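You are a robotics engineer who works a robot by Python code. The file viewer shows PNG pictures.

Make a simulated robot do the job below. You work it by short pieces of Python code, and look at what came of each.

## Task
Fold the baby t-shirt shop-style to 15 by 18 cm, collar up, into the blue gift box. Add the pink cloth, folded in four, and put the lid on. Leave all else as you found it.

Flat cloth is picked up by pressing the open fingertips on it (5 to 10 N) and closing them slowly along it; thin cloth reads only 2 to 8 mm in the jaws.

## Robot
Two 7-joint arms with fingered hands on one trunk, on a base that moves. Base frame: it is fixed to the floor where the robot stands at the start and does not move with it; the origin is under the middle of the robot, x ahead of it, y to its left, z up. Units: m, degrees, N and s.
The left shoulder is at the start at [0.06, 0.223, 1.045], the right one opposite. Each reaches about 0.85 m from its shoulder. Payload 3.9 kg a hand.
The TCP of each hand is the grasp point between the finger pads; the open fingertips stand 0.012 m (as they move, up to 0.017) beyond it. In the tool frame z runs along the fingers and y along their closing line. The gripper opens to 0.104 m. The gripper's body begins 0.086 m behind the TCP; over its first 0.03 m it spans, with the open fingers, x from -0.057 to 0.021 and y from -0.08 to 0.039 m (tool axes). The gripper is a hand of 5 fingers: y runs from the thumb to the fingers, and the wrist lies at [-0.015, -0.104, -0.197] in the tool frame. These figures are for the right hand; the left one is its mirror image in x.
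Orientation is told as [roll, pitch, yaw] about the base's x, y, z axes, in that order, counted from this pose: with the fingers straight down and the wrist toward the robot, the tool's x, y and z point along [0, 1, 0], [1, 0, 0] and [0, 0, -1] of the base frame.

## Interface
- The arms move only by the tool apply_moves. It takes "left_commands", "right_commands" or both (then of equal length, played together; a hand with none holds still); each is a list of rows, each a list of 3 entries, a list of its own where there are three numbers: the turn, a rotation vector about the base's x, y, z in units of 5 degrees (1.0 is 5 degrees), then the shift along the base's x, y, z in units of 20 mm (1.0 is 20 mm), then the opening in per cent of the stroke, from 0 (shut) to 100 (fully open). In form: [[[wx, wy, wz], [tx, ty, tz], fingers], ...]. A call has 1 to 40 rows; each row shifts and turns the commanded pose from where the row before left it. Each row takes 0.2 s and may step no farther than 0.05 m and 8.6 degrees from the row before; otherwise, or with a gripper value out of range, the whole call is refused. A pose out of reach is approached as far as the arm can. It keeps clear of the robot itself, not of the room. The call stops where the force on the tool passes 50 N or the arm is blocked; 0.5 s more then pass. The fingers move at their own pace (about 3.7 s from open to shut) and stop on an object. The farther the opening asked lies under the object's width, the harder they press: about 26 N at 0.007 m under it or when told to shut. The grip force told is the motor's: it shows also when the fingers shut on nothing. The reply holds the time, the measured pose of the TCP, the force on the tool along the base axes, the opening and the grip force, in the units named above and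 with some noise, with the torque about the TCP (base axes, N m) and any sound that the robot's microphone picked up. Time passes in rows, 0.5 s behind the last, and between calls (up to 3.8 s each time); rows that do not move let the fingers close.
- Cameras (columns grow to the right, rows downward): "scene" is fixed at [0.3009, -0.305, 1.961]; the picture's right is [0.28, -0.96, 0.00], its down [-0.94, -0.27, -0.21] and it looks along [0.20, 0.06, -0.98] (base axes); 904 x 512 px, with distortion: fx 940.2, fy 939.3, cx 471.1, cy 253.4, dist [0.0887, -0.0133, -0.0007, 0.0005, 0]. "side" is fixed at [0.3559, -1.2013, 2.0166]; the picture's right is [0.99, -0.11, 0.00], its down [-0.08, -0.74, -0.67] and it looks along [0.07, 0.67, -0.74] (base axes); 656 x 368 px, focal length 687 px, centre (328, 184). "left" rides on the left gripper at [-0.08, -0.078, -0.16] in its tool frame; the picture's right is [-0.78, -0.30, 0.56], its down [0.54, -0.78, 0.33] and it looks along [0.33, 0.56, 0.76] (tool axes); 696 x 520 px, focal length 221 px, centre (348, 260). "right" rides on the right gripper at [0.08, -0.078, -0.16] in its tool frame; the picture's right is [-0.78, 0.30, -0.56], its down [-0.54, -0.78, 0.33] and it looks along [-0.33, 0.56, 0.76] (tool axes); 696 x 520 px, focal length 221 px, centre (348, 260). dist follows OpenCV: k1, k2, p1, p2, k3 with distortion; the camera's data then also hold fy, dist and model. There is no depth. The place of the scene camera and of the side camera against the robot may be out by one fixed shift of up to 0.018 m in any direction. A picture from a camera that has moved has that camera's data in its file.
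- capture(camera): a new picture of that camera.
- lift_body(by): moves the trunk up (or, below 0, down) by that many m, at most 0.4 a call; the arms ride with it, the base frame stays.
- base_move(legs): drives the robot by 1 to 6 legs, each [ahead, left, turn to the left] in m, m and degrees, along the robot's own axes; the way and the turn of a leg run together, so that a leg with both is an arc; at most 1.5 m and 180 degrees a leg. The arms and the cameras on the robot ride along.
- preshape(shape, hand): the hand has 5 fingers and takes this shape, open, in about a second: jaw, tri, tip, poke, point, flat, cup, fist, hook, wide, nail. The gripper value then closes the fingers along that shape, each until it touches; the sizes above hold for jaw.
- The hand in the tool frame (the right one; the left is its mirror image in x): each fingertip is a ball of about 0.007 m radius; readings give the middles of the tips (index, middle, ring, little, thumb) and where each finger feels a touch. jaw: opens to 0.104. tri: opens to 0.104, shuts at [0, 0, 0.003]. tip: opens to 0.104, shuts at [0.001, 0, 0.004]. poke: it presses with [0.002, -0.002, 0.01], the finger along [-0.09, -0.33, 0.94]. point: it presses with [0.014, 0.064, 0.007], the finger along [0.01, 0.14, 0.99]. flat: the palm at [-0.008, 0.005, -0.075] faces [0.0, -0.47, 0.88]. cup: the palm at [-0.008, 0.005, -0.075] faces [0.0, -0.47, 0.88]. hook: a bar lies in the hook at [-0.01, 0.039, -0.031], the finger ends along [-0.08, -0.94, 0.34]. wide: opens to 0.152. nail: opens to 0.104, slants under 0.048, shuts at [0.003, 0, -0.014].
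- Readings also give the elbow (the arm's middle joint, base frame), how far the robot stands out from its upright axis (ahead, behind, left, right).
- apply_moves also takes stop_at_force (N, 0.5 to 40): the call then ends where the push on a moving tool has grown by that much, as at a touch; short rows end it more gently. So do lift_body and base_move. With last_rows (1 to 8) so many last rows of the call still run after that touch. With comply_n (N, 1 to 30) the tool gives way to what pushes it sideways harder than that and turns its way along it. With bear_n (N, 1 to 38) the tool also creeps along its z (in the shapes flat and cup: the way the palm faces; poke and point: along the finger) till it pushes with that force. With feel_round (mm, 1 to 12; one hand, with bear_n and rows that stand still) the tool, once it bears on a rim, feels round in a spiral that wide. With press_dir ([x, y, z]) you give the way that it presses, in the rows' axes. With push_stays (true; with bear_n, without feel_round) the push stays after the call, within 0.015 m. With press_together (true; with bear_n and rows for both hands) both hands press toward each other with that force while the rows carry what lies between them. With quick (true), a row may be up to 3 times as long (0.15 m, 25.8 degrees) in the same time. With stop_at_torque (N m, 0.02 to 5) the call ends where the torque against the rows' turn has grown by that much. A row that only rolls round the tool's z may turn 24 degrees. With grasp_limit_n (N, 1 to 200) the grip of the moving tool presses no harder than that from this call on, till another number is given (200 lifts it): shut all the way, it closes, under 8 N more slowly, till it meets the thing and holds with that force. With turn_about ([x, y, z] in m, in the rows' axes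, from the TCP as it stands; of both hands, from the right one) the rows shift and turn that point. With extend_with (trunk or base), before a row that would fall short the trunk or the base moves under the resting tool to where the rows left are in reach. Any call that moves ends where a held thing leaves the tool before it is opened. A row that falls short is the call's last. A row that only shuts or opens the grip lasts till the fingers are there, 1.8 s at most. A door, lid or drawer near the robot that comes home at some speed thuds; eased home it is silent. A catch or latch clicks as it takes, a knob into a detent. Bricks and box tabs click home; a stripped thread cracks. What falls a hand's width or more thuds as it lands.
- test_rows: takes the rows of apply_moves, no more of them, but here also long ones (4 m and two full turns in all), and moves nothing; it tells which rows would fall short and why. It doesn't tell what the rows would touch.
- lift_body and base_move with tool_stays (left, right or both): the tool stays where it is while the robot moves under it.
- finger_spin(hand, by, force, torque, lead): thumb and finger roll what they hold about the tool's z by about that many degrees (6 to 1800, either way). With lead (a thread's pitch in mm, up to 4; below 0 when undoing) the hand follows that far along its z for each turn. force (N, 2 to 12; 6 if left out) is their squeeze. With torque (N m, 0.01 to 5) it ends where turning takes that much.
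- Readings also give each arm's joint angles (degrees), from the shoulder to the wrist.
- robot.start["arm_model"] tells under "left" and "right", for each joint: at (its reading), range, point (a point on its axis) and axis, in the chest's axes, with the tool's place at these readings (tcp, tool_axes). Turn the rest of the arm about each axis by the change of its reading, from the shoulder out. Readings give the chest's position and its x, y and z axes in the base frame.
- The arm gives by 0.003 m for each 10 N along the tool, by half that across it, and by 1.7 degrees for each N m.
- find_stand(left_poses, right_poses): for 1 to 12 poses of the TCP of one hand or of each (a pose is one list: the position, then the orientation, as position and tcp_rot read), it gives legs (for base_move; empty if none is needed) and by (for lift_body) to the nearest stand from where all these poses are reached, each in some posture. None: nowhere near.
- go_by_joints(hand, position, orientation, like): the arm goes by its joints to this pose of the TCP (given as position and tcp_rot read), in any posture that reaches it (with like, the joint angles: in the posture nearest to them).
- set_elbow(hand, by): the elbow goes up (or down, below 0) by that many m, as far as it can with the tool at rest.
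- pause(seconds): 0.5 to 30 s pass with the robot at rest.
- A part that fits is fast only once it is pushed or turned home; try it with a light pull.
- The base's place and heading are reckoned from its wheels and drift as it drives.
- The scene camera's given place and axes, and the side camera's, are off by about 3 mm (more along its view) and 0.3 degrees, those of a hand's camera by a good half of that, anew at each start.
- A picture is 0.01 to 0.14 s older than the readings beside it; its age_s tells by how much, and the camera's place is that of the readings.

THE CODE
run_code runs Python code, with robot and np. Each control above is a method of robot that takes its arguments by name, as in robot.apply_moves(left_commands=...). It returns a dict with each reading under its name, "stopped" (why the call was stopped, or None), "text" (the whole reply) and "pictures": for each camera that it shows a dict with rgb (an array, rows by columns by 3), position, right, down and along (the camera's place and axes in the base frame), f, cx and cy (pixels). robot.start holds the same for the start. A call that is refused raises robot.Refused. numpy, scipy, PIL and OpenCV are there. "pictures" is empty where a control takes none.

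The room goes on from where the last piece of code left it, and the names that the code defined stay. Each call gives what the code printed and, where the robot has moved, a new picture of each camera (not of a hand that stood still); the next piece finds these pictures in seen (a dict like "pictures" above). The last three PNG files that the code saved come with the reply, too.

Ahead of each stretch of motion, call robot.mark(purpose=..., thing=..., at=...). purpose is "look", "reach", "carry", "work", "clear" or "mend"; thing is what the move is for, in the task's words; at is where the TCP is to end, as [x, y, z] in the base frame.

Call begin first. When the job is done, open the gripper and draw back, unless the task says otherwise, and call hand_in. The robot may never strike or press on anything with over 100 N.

Request:
begin()

```text
The code runs in /workdir/runs/start0.
time_s: 0.0
left_position: [0.4977, -0.0766, 1.0387]
left_tcp_rot: [0.1, 0.1, 0.0]
left_wrist_force: [0.0, 0.0, 0.0]
left_torque: [0.0, 0.0, 0.0]
left_gripper_width: 0.1037
left_grasp_force: 0.0
left_shape: jaw
left_fingertips: [[-0.0058, 0.0584, 0.0035], [0.0118, 0.0583, 0.0042], [0.0278, 0.0605, -0.0004], [0.0422, 0.0573, -0.019], [0.0006, -0.0591, 0.0017]]
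left_joint angles: [122.6, 5.6, -81.2, 89.2, 75.4, -97.0, 81.6]
left_elbow: [0.361, 0.235, 1.174]
right_position: [0.331, -0.3576, 1.065]
right_tcp_rot: [0.1, 0.1, 0.0]
right_wrist_force: [0.0, 0.0, 0.0]
right_torque: [0.0, 0.0, 0.0]
right_gripper_width: 0.1037
right_grasp_force: 0.1
right_shape: jaw
right_fingertips: [[0.0058, 0.0578, 0.0027], [-0.0107, 0.0593, 0.0041], [-0.0275, 0.0591, -0.0004], [-0.0426, 0.0579, -0.0187], [-0.0005, -0.0591, 0.0026]]
right_joint angles: [49.5, 126.9, -8.1, 128.3, 118.3, -64.7, 28.3]
right_elbow: [-0.048, -0.487, 1.208]
trunk travel left (down, up): [-0.17, 0.221]
robot x, y, heading: [0.0056, 0.0018, 0.1]
stands out: [0.57, 0.43, 0.29, 0.57]
chest position: [0.0212, -0.002, 1.0516]
chest axes: [[0.9847, 0.0004, -0.1745], [0.0, 1.0, 0.0019], [0.1745, -0.0019, 0.9847]]
at 0 s; pictures: scene, right, left, side
```

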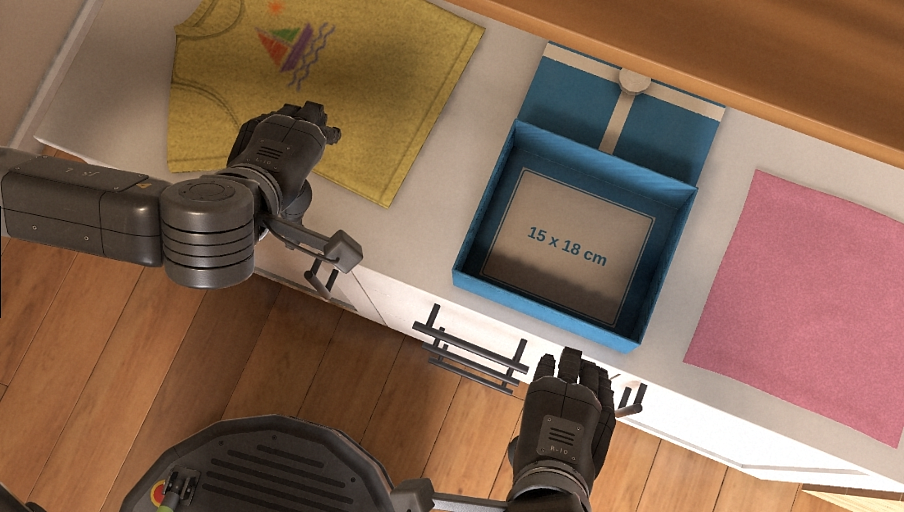

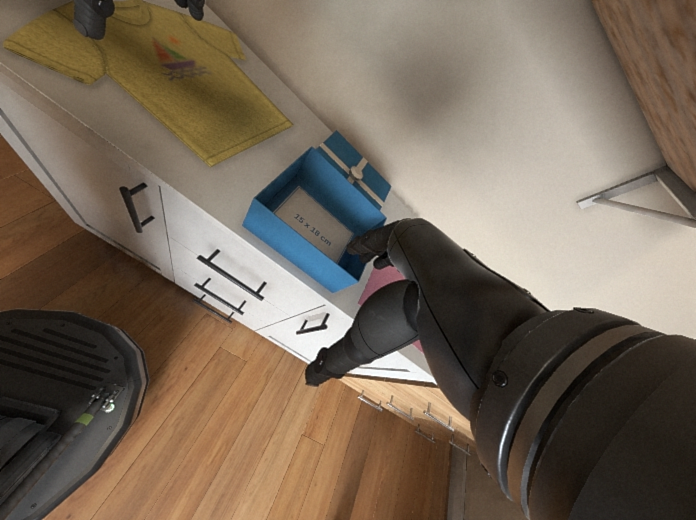

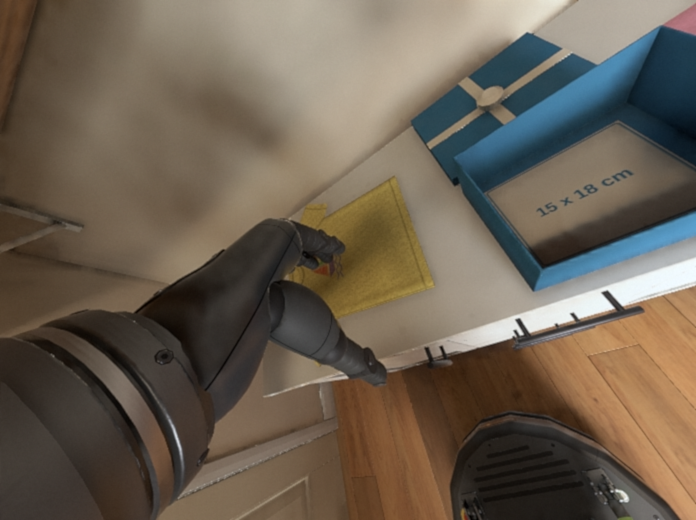

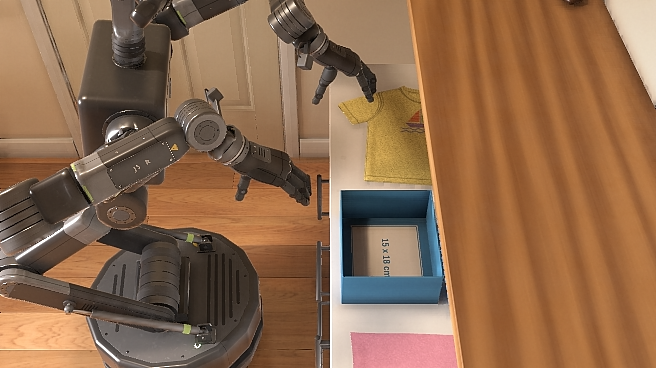

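```python
import os, json
from PIL import Image
print(robot.start.keys())
for k,v in robot.start['pictures'].items():
    print(k, {a:(b if a!='rgb' else b.shape) for a,b in v.items()})
print(robot.start['arm_model'])
print(os.getcwd(), os.listdir('.'))
P0=robot.start['pictures']
for k in ['scene','side','right','left']:
    im=Image.fromarray(P0[k]['rgb']); im.resize((im.width*2,im.height*2),Image.LANCZOS).save(f's0_{k}.png')
```

```text
dict_keys(['stopped', 'text', 'time_s', 'left_position', 'left_tcp_rot', 'left_wrist_force', 'left_torque', 'left_gripper_width', 'left_grasp_force', 'left_shape', 'left_fingertips', 'left_joint angles', 'left_elbow', 'right_position', 'right_tcp_rot', 'right_wrist_force', 'right_torque', 'right_gripper_width', 'right_grasp_force', 'right_shape', 'right_fingertips', 'right_joint angles', 'right_elbow', 'trunk travel left (down, up)', 'robot x, y, heading', 'stands out', 'chest position', 'chest axes', 'pictures', 'arm_model'])
scene {'position': array([ 0.3009, -0.305 ,  1.961 ]), 'right': array([ 0.2768, -0.9609,  0.    ]), 'down': array([-0.9401, -0.2708, -0.2072]), 'along': array([ 0.1991,  0.0574, -0.9783]), 'f': 940.2, 'cx': 471.1, 'cy': 253.4, 'fy': 939.3, 'dist': array([ 0.0887, -0.0133, -0.0007,  0.0005,  0.    ]), 'model': 'radial', 'age_s': 0.025, 'rgb': (512, 904, 3)}
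right {'position': array([ 0.2529, -0.2777,  1.2256]), 'right': array([ 0.2963, -0.777 ,  0.5554]), 'down': array([-0.7763, -0.5347, -0.3337]), 'along': array([ 0.5562, -0.3323, -0.7617]), 'f': 220.7, 'cx': 348.0, 'cy': 260.0, 'age_s': 0.032, 'rgb': (520, 696, 3)}
left {'position': array([ 0.4214, -0.1573,  1.1984]), 'right': array([-0.2958, -0.7754, -0.5579]), 'down': array([-0.7766,  0.5353, -0.3323]), 'along': array([ 0.5563,  0.3349, -0.7605]), 'f': 220.7, 'cx': 348.0, 'cy': 260.0, 'age_s': 0.052, 'rgb': (520, 696, 3)}
side {'position': array([ 0.3559, -1.2013,  2.0166]), 'right': array([ 0.9944, -0.1053,  0.    ]), 'down': array([-0.0781, -0.7379, -0.6704]), 'along': array([ 0.0706,  0.6666, -0.742 ]), 'f': 686.7, 'cx': 328.0, 'cy': 184.0, 'age_s': 0.037, 'rgb': (368, 656, 3)}
{'left': {'at': [122.56, 5.57, -81.16, 89.23, 75.44, -96.96, 81.65], 'range': [[-66.0, 170.0], [-23.0, 147.0], [-147.0, 147.0], [2.0, 144.0], [-164.0, 164.0], [-115.0, 115.0], [-172.0, 172.0]], 'point': [[0.0392, 0.1556, 0.0002], [0.0392, 0.2251, 0.0001], [0.1216, 0.2347, 0.0528], [0.3139, 0.2375, 0.1794], [0.3315, 0.1447, 0.2084], [0.3333, -0.0572, 0.2475], [0.3736, -0.0573, 0.2101]], 'axis': [[-0.0003, -1.0, 0.0019], [-0.5388, 0.0018, 0.8424], [-0.8385, -0.0979, -0.5361], [0.5449, -0.1546, -0.8241], [-0.009, 0.9817, -0.1902], [-0.6745, -0.1464, -0.7237], [-0.7317, 0.0019, 0.6816]], 'slides': [False, False, False, False, False, False, False], 'tcp': [0.4705, -0.0726, 0.0715], 'tool_axes': [[0.0007, 1.0, -0.0021], [0.9847, -0.0003, 0.1742], [0.1742, -0.0022, -0.9847]]}, 'right': {'at': [49.45, 126.9, -8.11, 128.26, 118.26, -64.75, 28.26], 'range': [[-66.0, 170.0], [-23.0, 147.0], [-147.0, 147.0], [2.0, 144.0], [-164.0, 164.0], [-115.0, 115.0], [-172.0, 172.0]], 'point': [[0.0391, -0.1515, 0.0008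], [0.0391, -0.221, 0.0009], [-0.0058, -0.2995, 0.0394], [-0.096, -0.4844, 0.1428], [-0.0114, -0.4565, 0.1855], [0.1644, -0.3683, 0.2454], [0.2047, -0.3683, 0.2079]], 'axis': [[-0.0003, -1.0, 0.0019], [-0.6495, -0.0012, -0.7604], [-0.4568, -0.7988, 0.3915], [-0.5101, 0.5958, 0.6203], [0.8551, 0.4289, 0.2912], [0.3231, -0.8802, 0.3478], [0.7315, -0.0009, -0.6818]], 'slides': [False, False, False, False, False, False, False], 'tcp': [0.3016, -0.3535, 0.0693], 'tool_axes': [[-0.0003, 1.0, -0.0016], [0.9848, 0.0006, 0.1739], [0.1739, -0.0015, -0.9848]]}}
/workdir/runs/start0 ['now.json', '.link', '.new', '.mark', '.shown', 'printed.txt', 'pics']
at 0 s; pictures: s0_side.png, s0_right.png, s0_left.png
```

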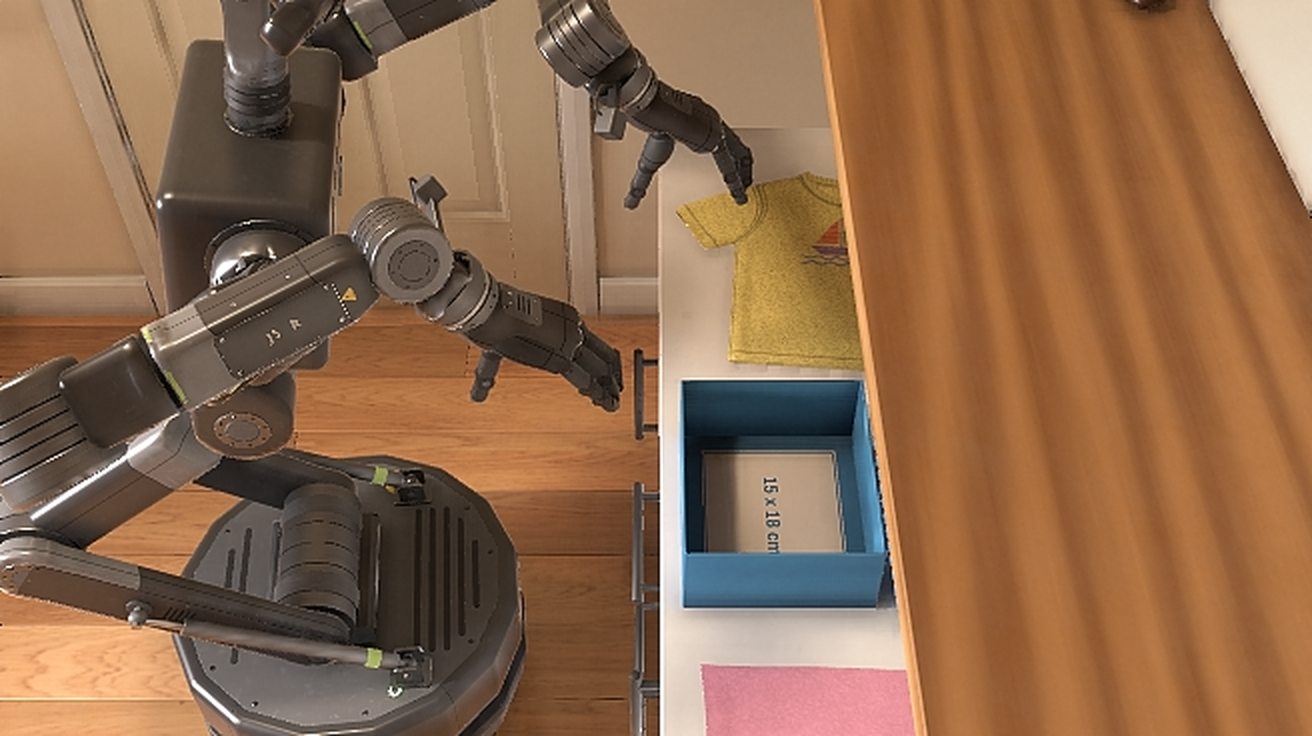

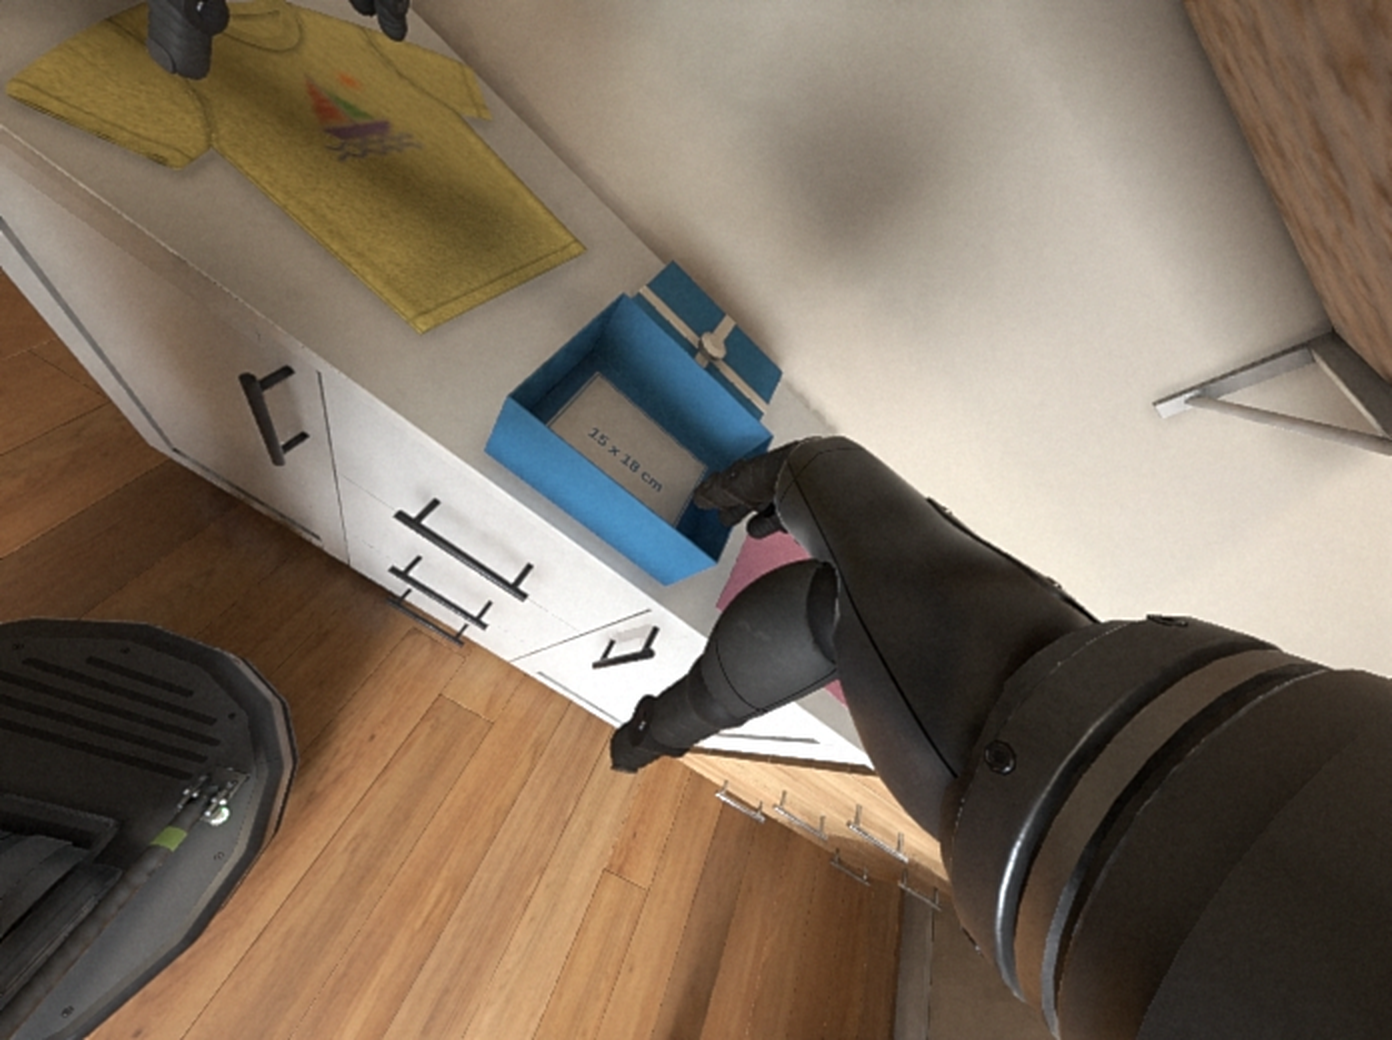

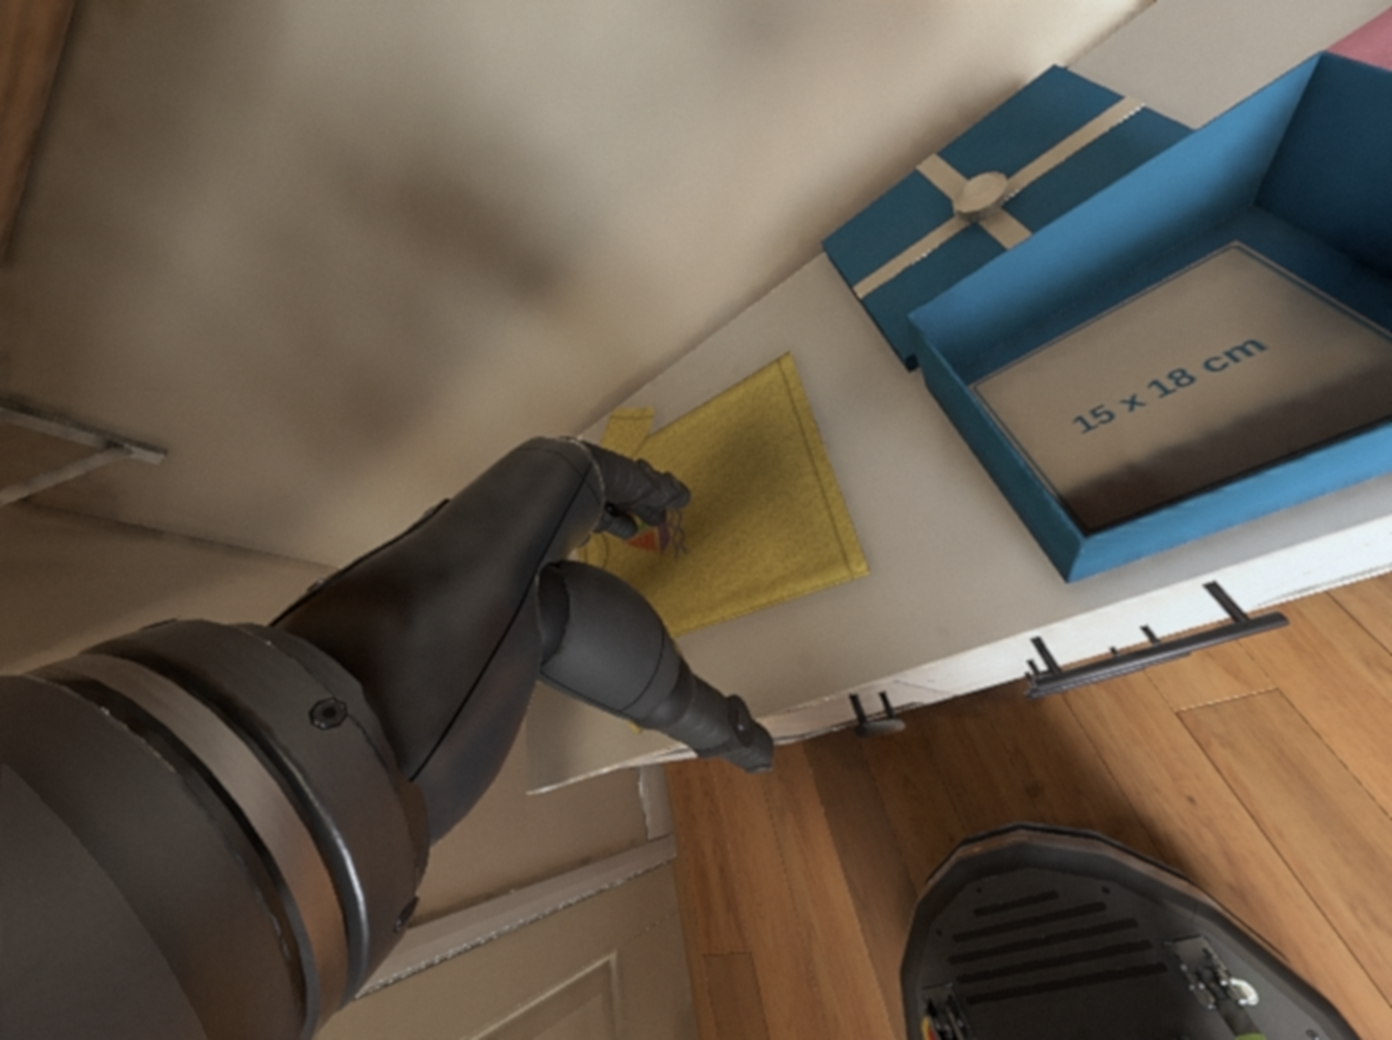

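View /workdir/runs/start0/s0_scene.png

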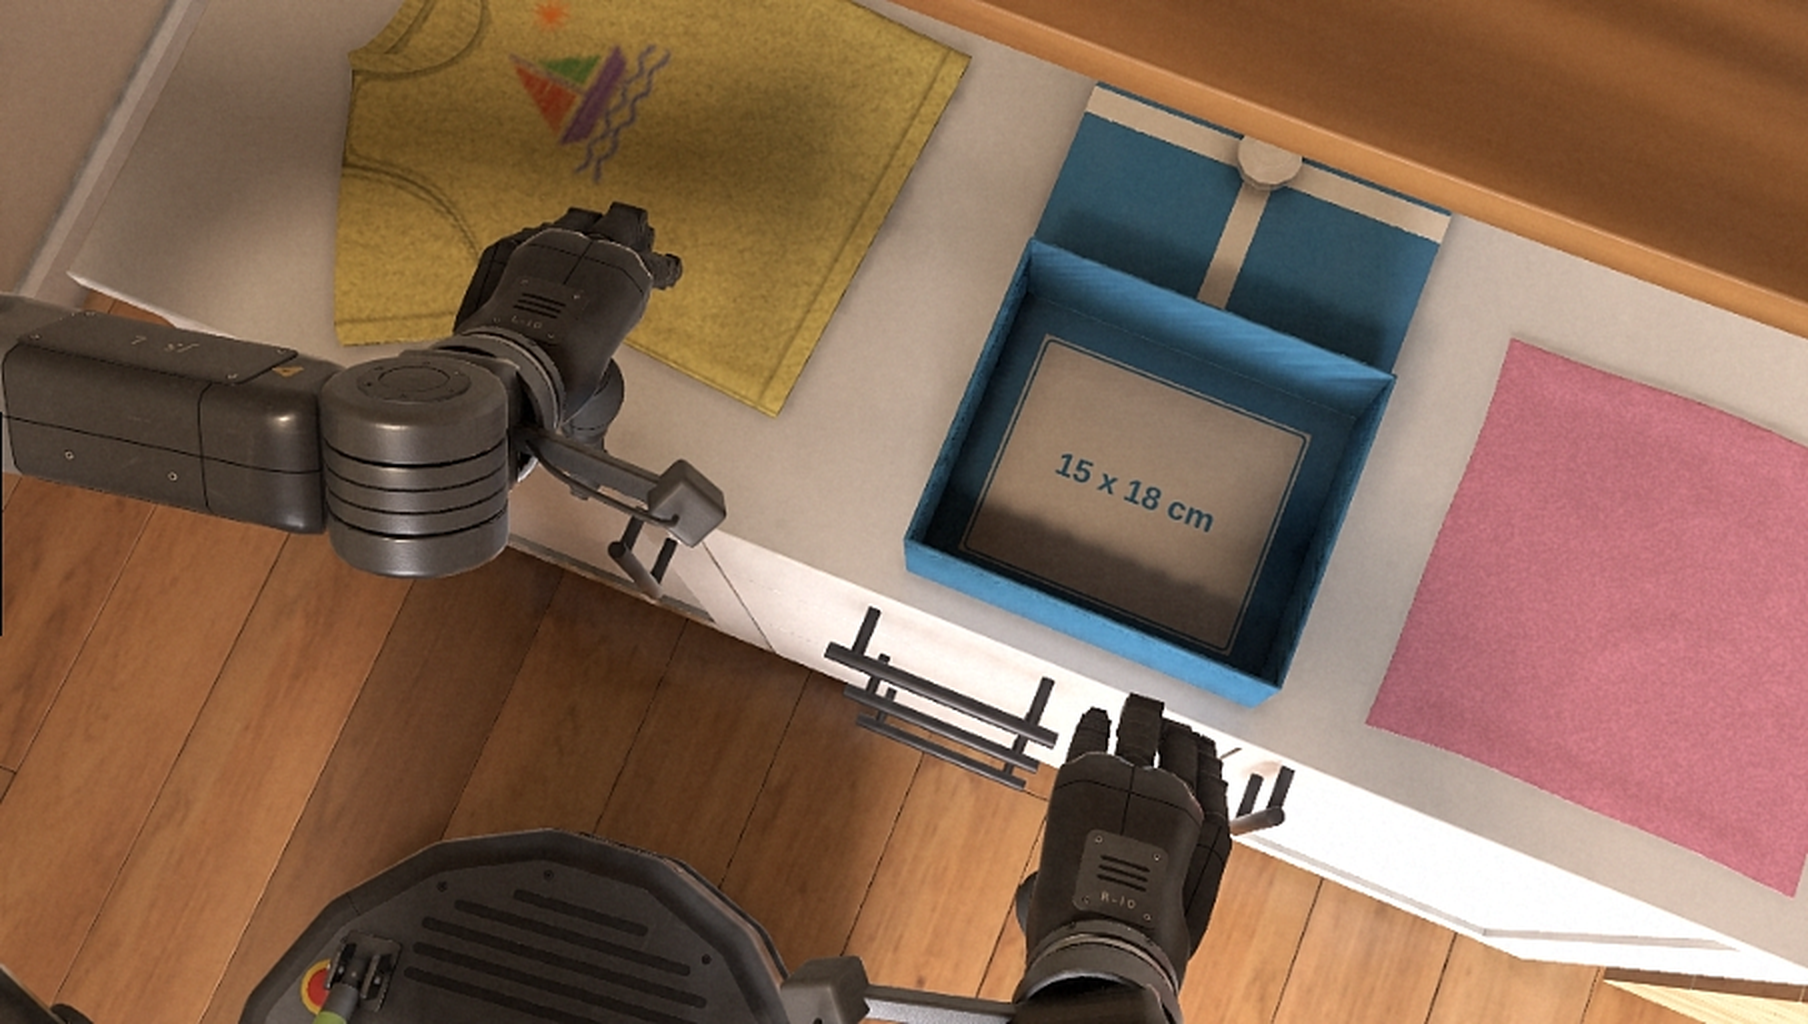

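```python
import cv2
from scipy.spatial.transform import Rotation as Rot
np.set_printoptions(precision=4,suppress=True,linewidth=160)
def camK(c):
    return np.array([[c['f'],0,c['cx']],[0,c.get('fy',c['f']),c['cy']],[0,0,1.]])
def ray(c,u,v):
    d=np.array(c.get('dist',np.zeros(5)),float)
    p=cv2.undistortPoints(np.array([[[u,v]]],float),camK(c),d)[0,0]
    r=p[0]*np.array(c['right'])+p[1]*np.array(c['down'])+np.array(c['along'])
    return np.array(c['position'],float),r/np.linalg.norm(r)
def proj(c,P):
    P=np.atleast_2d(P).astype(float)-c['position']
    R=np.array([c['right'],c['down'],c['along']])
    Q=P@R.T
    x=Q[:,0]/Q[:,2]; y=Q[:,1]/Q[:,2]
    d=np.array(c.get('dist',np.zeros(5)),float)
    r2=x*x+y*y
    k=1+d[0]*r2+d[1]*r2**2+d[4]*r2**3
    xd=x*k+2*d[2]*x*y+d[3]*(r2+2*x*x); yd=y*k+d[2]*(r2+2*y*y)+2*d[3]*x*y
    return np.stack([c['f']*xd+c['cx'],c.get('fy',c['f'])*yd+c['cy']],1)
def onz(c,u,v,z):
    o,r=ray(c,u,v); return o+r*(z-o[2])/r[2]
def tri(obs):
    A=np.zeros((3,3));b=np.zeros(3)
    rs=[ray(c,u,v) for c,u,v in obs]
    for o,r in rs:
        M=np.eye(3)-np.outer(r,r);A+=M;b+=M@o
    p=np.linalg.solve(A,b)
    return p,[float(np.linalg.norm(np.cross(p-o,r))) for o,r in rs]
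S,D,L,R_=P0['scene'],P0['side'],P0['left'],P0['right']
def h(c,u,v): return (c,u/2-0.25,v/2-0.25)
pts={
'hem near':[h(S,778,417),h(D,727,361),h(R_,421,333),h(L,869,573)],
'hem far':[h(S,971,58),h(R_,585,249),h(L,789,352)],
'box top NL':[h(S,905,538),h(D,681,380),h(R_,510,397),h(L,1084,539)],
'box top FL':[h(S,1032,238),h(D,864,380),h(R_,624,293),h(L,909,316)],
'box top NR':[h(S,1281,689),h(D,685,552),h(R_,717,565)],
'box top FR':[h(S,1396,376),h(D,886,553),h(L,1322,52),h(R_,773,438)],
'box bot NL':[h(S,906,570),h(R_,486,450),h(L,1068,582)],
'box bot NR':[h(S,1254,707),h(D,685,606),h(R_,668,586)],
'knob':[h(S,1270,160),h(R_,713,345),h(L,981,191)],
'pink NL':[h(S,1366,722),h(D,701,664),h(R_,716,606)],
'lid FL':[h(R_,673,261),h(L,821,242)],
'lid FR':[h(R_,783,372),h(L,1057,65)],
'sleeve near tip':[h(S,338,343),h(D,676,210),h(R_,7,88)],
'far sleeve':[h(R_,492,120),h(L,654,407)],
'far sleeve2':[h(R_,474,68),h(L,614,408)],
}
for k,o in pts.items():
    p,e=tri(o); print(k,p,np.round(e,4))
    hh=[x for x in o if x[0] is L or x[0] is R_]
    if len(hh)==2: print('    hands only',tri(hh))
```

```text
hem near [ 0.5554 -0.1192  0.8136] [0.0067 0.0015 0.0049 0.0029]
    hands only (array([ 0.5496, -0.1198,  0.819 ]), [0.0025119178127793605, 0.002511917812779412])
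hem far [ 0.8272 -0.1695  0.8115] [0.0031 0.0074 0.0044]
    hands only (array([ 0.8035, -0.1702,  0.8304]), [0.004747744384522356, 0.004747744384522504])
box top NL [ 0.4851 -0.2281  0.9095] [0.0066 0.0016 0.0046 0.0046]
    hands only (array([ 0.4797, -0.2287,  0.9122]), [0.0022240553325624606, 0.0022240553325625426])
box top FL [ 0.6815 -0.2481  0.9077] [0.0041 0.0022 0.0047 0.0052]
    hands only (array([ 0.6661, -0.247 ,  0.9183]), [0.002620905784194581, 0.002620905784194569])
box top NR [ 0.4625 -0.4518  0.9091] [0.0051 0.0034 0.0064]
box top FR [ 0.6553 -0.4732  0.9102] [0.0059 0.0028 0.0049 0.0055]
    hands only (array([ 0.6469, -0.4703,  0.9134]), [0.0029511334667601105, 0.0029511334667602397])
box bot NL [ 0.4844 -0.2276  0.813 ] [0.0056 0.0036 0.0043]
    hands only (array([ 0.4791, -0.2277,  0.8199]), [0.002114639859135648, 0.0021146398591355632])
box bot NR [ 0.4633 -0.4526  0.8154] [0.0039 0.0028 0.0056]
knob [ 0.7923 -0.374   0.8548] [0.0022 0.0058 0.0049]
    hands only (array([ 0.7746, -0.3676,  0.8678]), [0.004005790420586067, 0.004005790420586237])
pink NL [ 0.4728 -0.5193  0.8145] [0.0047 0.002  0.0045]
lid FL [ 0.8917 -0.2643  0.8482] [0.0038 0.0038]
    hands only (array([ 0.8917, -0.2643,  0.8482]), [0.003786406585273664, 0.0037864065852736])
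lid FR [ 0.8549 -0.4877  0.8565] [0.0024 0.0024]
    hands only (array([ 0.8549, -0.4877,  0.8565]), [0.0023731296308043084, 0.0023731296308045504])
sleeve near tip [0.5262 0.1606 0.8133] [0.0054 0.0024 0.0065]
far sleeve [0.8894 0.0088 0.8235] [0.0045 0.0045]
    hands only (array([0.8894, 0.0088, 0.8235]), [0.004465458722861516, 0.0044654587228617065])
far sleeve2 [0.9428 0.0673 0.8271] [0.0036 0.0036]
    hands only (array([0.9428, 0.0673, 0.8271]), [0.003643688357665521, 0.0036436883576655625])
at 0 s; pictures: none, as the robot has not moved
```

```python
from PIL import ImageDraw
TH=np.radians(-6.0)
def ortho(c,z,x0,x1,y0,y1,s=1500,grid=0.05,th=0.0,gain=1.0):
    # picture: up = +x, left = +y (frame turned by th)
    W=int((y1-y0)*s);H=int((x1-x0)*s)
    yy=y1-(np.arange(W)+.5)/s; xx=x1-(np.arange(H)+.5)/s
    X,Y=np.meshgrid(xx,yy,indexing='ij')
    ct,st=np.cos(th),np.sin(th)
    P=np.stack([ct*X.ravel()-st*Y.ravel(),st*X.ravel()+ct*Y.ravel(),np.full(X.size,z)],1)
    uv=proj(c,P).astype(np.float32)
    bad=((P-c['position'])@np.array(c['along']))<0.02
    uv[bad]=-10
    im=cv2.remap(c['rgb'],uv[:,0].reshape(H,W),uv[:,1].reshape(H,W),cv2.INTER_CUBIC)
    im=np.clip(im*gain,0,255).astype(np.uint8)
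    I=Image.fromarray(im);d=ImageDraw.Draw(I,'RGBA')
    if grid:
        for x in np.arange(np.ceil(x0/grid)*grid,x1,grid):
            d.line([(0,(x1-x)*s),(W,(x1-x)*s)],fill=(255,255,255,70));d.text((2,(x1-x)*s-11),f'{x:.2f}',fill=(0,255,255,255))
        for y in np.arange(np.ceil(y0/grid)*grid,y1,grid):
            d.line([((y1-y)*s,0),((y1-y)*s,H)],fill=(255,255,255,70));d.text(((y1-y)*s+2,2),f'{y:.2f}',fill=(0,255,255,255))
    return I
def crop(c,u0,u1,v0,v1,k=6,gain=1.0,step=10):
    im=np.clip(c['rgb'][v0:v1,u0:u1]*gain,0,255).astype(np.uint8)
    I=Image.fromarray(im).resize(((u1-u0)*k,(v1-v0)*k),Image.BICUBIC);d=ImageDraw.Draw(I,'RGBA')
    for u in range(-(-u0//step)*step,u1,step):
        d.line([((u-u0+.5)*k,0),((u-u0+.5)*k,8)],fill=(0,255,255,255));d.text(((u-u0+.5)*k+2,8),str(u),fill=(0,255,255,255))
    for v in range(-(-v0//step)*step,v1,step):
        d.line([(0,(v-v0+.5)*k),(8,(v-v0+.5)*k)],fill=(0,255,255,255));d.text((10,(v-v0+.5)*k-5),str(v),fill=(0,255,255,255))
    return I
ortho(S,0.815,0.3,1.05,-0.9,0.45,s=1300).save('o_scene.png')
ortho(R_,0.82,0.4,1.05,-0.3,0.35,s=1500).save('o_right.png')
crop(R_,0,310,0,180,k=5,gain=1.3,step=20).save('c_right.png')
# shelf front edge
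def plane(c,a,b):
    o,r1=ray(c,*a);_,r2=ray(c,*b);n=np.cross(r1,r2);return n/np.linalg.norm(n),o
n1,o1=plane(S,(445,0),(903,168));n2,o2=plane(D,(408.5,0),(459,367))
for y in (0.2,0,-0.3,-0.7):
    print('shelf lower front edge',np.linalg.solve(np.array([n1,n2,[0,1,0]]),[n1@o1,n2@o2,y]))
print([ (k,onz(S,*uv,0.815)) for k,uv in dict(cornerL=(33,136),edge=(353,268),edge2=(700,411),pinkNL=(683,361),pinkFL=(755.5,169),pinkNR=(897,448)).items()])
```

```text
shelf lower front edge [0.6513 0.2    1.3174]
shelf lower front edge [0.6293 0.     1.3199]
shelf lower front edge [ 0.5964 -0.3     1.3235]
shelf lower front edge [ 0.5526 -0.7     1.3285]
[('cornerL', array([0.5266, 0.3325, 0.815 ])), ('edge', array([ 0.4758, -0.1021,  0.815 ])), ('edge2', array([ 0.4246, -0.5538,  0.815 ])), ('pinkNL', array([ 0.477 , -0.5209,  0.815 ])), ('pinkFL', array([ 0.7376, -0.5516,  0.815 ])), ('pinkNR', array([ 0.4479, -0.7812,  0.815 ]))]
at 0 s; pictures: o_scene.png, o_right.png, c_right.png
```

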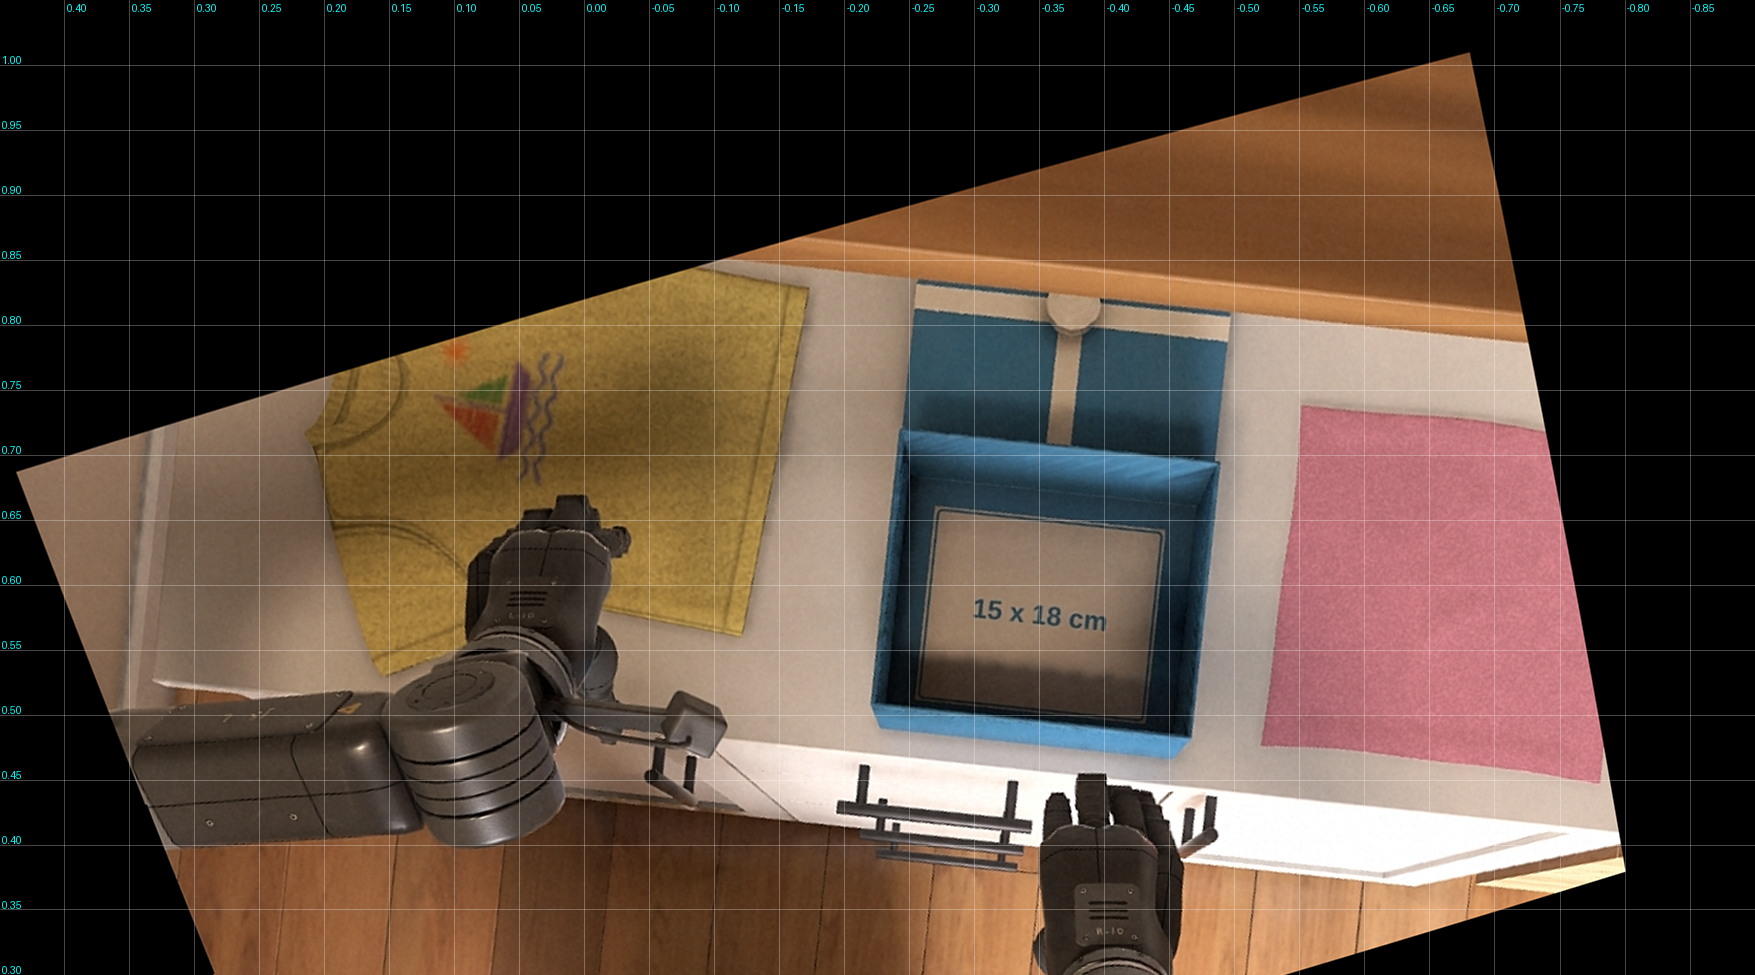

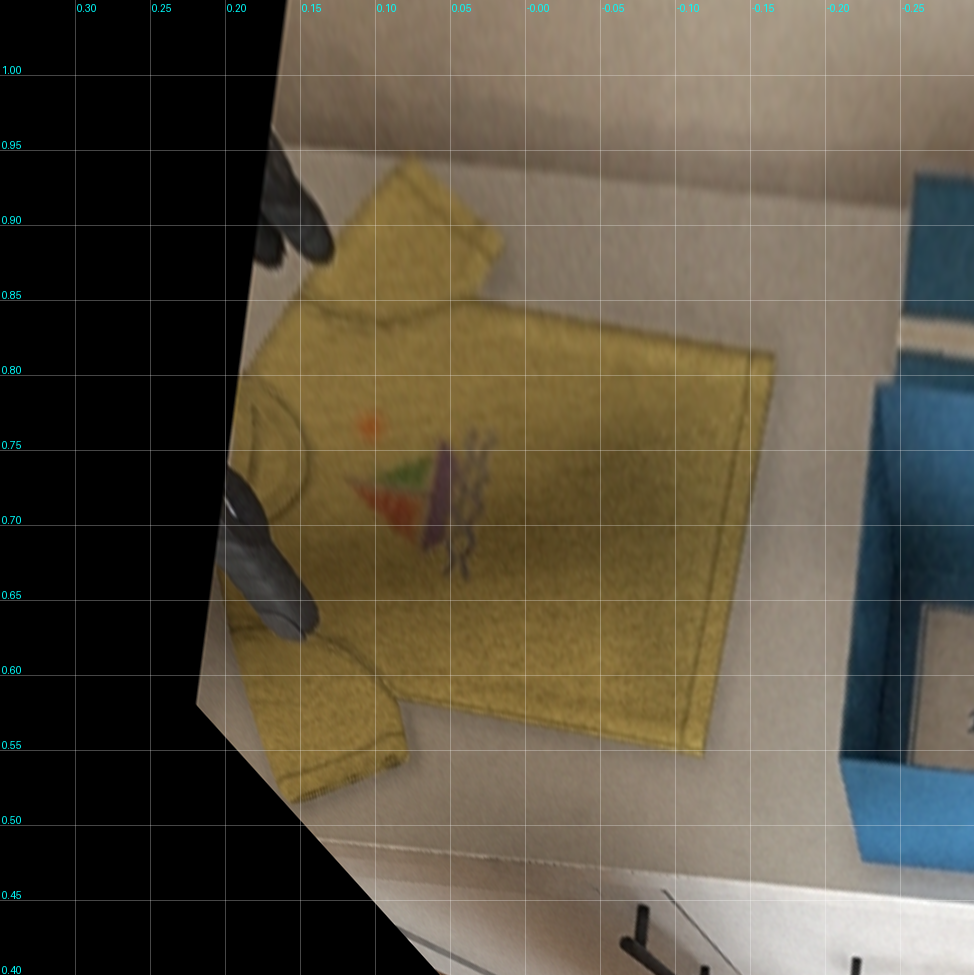

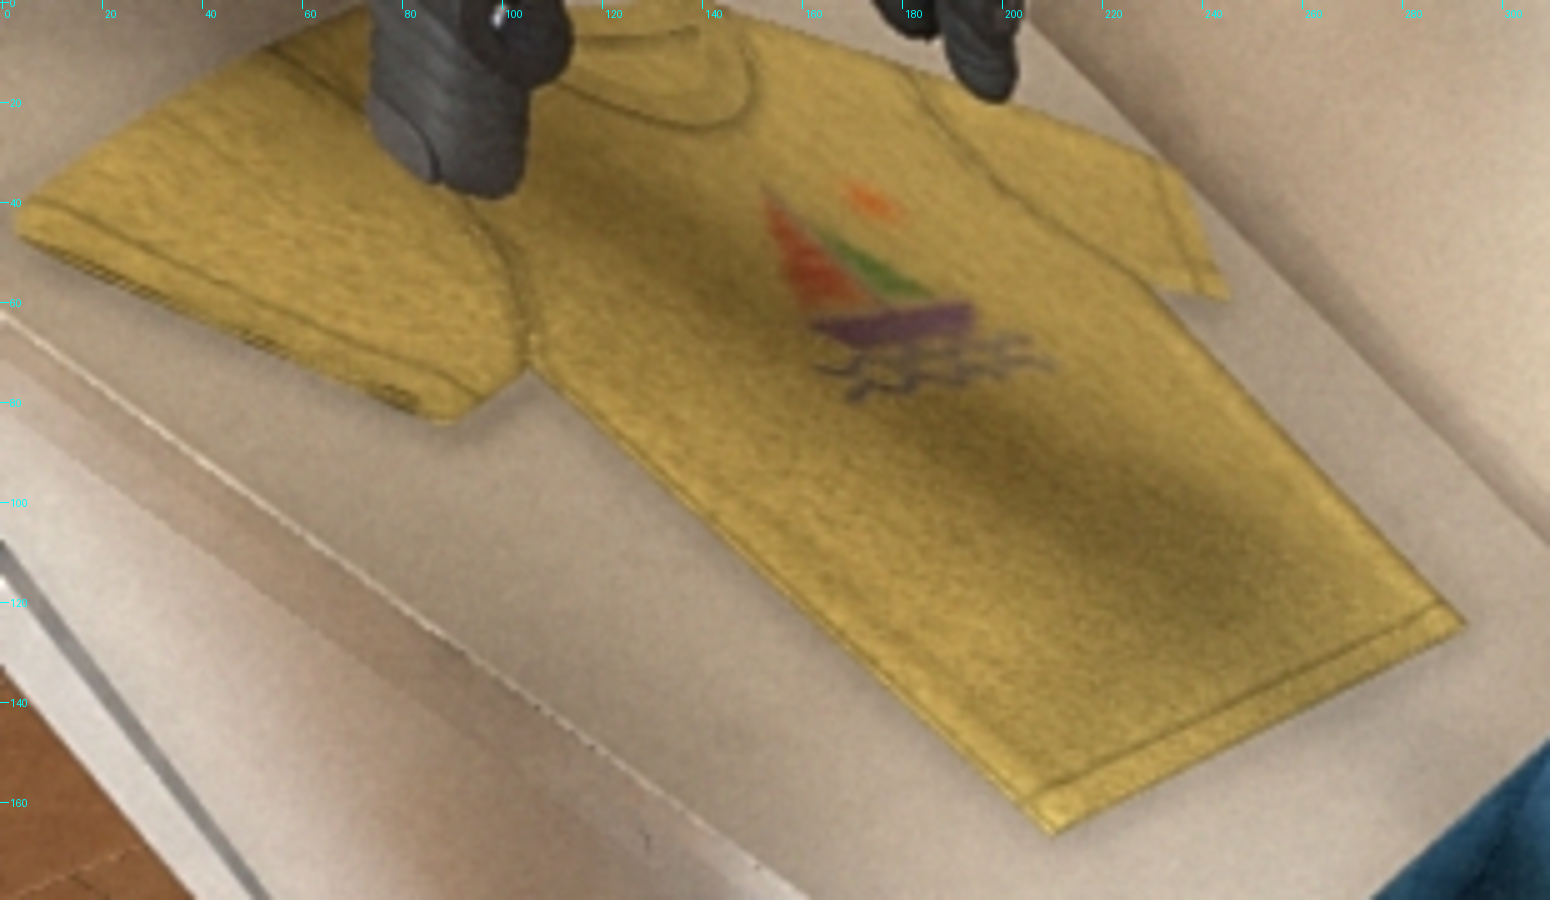

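```python
from scipy.interpolate import CubicSpline, PchipInterpolator
from scipy.spatial.transform import Slerp
R0=np.array([[0,1,0],[1,0,0],[0,0,-1.]]).T
def rpy(r,p,y): return Rot.from_euler('xyz',[r,p,y],degrees=True)
last=robot.start
def pose(hand,st=None):
    st=st or last
    return np.array(st[hand+'_position'],float), rpy(*st[hand+'_tcp_rot'])
GRIP={'left':100.,'right':100.}
def to_rows(p0,r0,Ps,Rs,Gs):
    rows=[];p,r=np.array(p0),r0
    for P,Rr,g in zip(Ps,Rs,Gs):
        w=np.degrees((Rr*r.inv()).as_rotvec())/5; t=(np.array(P)-p)/0.02
        rows.append([[float(a) for a in w],[float(a) for a in t],float(np.clip(g,0,100))]);p,r=np.array(P),Rr
    return rows
def ease(n,a=0.3):
    t=np.linspace(0,1,2001);v=np.minimum(1,np.minimum(t,1-t)/a);v=0.5-0.5*np.cos(np.pi*v)
    s=np.cumsum(v);s=(s-s[0])/(s[-1]-s[0]);return np.interp(np.arange(1,n+1)/n,t,s)
def path(hand,wps,n,knots=None,st=None,a=0.3,start=None):
    # wps: list of (pos, Rotation or None, grip or None); smooth way from the present pose
    p0,r0=start or pose(hand,st)
    Ps=[p0];Rs=[r0];Gs=[GRIP[hand]]
    for p,r,g in wps:
        Ps.append(np.array(p,float));Rs.append(Rs[-1] if r is None else r);Gs.append(Gs[-1] if g is None else g)
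    Ps=np.array(Ps)
    if knots is None:
        d=np.linalg.norm(np.diff(Ps,axis=0),axis=1)+1e-4;knots=np.r_[0,np.cumsum(d)]/d.sum()
    knots=np.array(knots,float);s=ease(n,a)
    PP=PchipInterpolator(knots,Ps)(s)
    rv=np.array([(r*r0.inv()).as_rotvec() for r in Rs])
    RR=[Rot.from_rotvec(v)*r0 for v in PchipInterpolator(knots,rv)(s)]
    GG=np.interp(s,knots,Gs)
    return to_rows(p0,r0,PP,RR,GG)
def chk(rows):
    return round(max(np.linalg.norm(r[1]) for r in rows)*0.02,4), round(max(np.linalg.norm(r[0]) for r in rows)*5,2)
def show(r,keys=('position','tcp_rot','wrist_force','gripper_width','grasp_force','elbow','joint angles')):
    print('t',r.get('time_s'),'stopped',r.get('stopped'))
    for hnd in ('left','right'):
        print(' ',hnd,{k:r.get(hnd+'_'+k) for k in keys if hnd+'_'+k in r})
def go(left=None,right=None,verbose=False,**kw):
    global last
    a={}
    if left is not None:a['left_commands']=left;GRIP['left']=left[-1][2]
    if right is not None:a['right_commands']=right;GRIP['right']=right[-1][2]
    r=robot.apply_moves(**a,**kw)
    last={**last,**r}
    if verbose: print(r['text'])
    else: show(r)
    return r
# shirt frame
SA=np.radians(-10.6); eu=np.array([np.cos(SA),np.sin(SA),0]); ev=np.array([-np.sin(SA),np.cos(SA),0]); ez=np.array([0,0,1.])
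O=np.array([0.549,-0.119,0.82])
pL=O+0.061*eu+0.315*ev; pR=O+0.061*eu+0.028*ev
print(pL,pR)
Rg=rpy(0,0,-10.6)
lw=path('left',[(pL+[-0.05,-0.05,0.13],rpy(0,0,-9),50),(pL+0.055*ez,Rg,42)],16,knots=[0,.72,1])
rw=path('right',[(pR+[-0.06,-0.03,0.16],rpy(0,0,-9),50),(pR+0.055*ez,Rg,42)],16,knots=[0,.72,1])
print(chk(lw),chk(rw))
t=robot.test_rows(left_commands=lw,right_commands=rw);print(t['text'])
print('left wall foot',onz(D,300,158,0.0),onz(D,40,160,0.0))
```

```text
[0.6669 0.1794 0.82  ] [ 0.6141 -0.1027  0.82  ]
(np.float64(0.0325), np.float64(1.31)) (np.float64(0.0457), np.float64(1.31))
right hand would fall short: row 12, 13, 14, 15 (row 12: joint 1, 2 at its end (1 is at the shoulder); short by 0.019 m and 0.0 degrees; the last pose is in reach with the trunk moved by 0.05 m; with extend_with the robot looks for a place from which the rows are in reach)
left fingertips at the last pose, as now bent (base frame): [[0.722, 0.164, 0.873], [0.726, 0.18, 0.872], [0.73, 0.197, 0.876], [0.73, 0.212, 0.895], [0.608, 0.191, 0.874]]
right fingertips at the last pose, as now bent (base frame): [[0.672, -0.106, 0.873], [0.669, -0.123, 0.872], [0.666, -0.14, 0.876], [0.662, -0.154, 0.895], [0.555, -0.091, 0.874]]
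left wall foot [0.4488 0.7653 0.    ] [-0.6087  0.8658  0.    ]
at 0 s; pictures: scene, side
```

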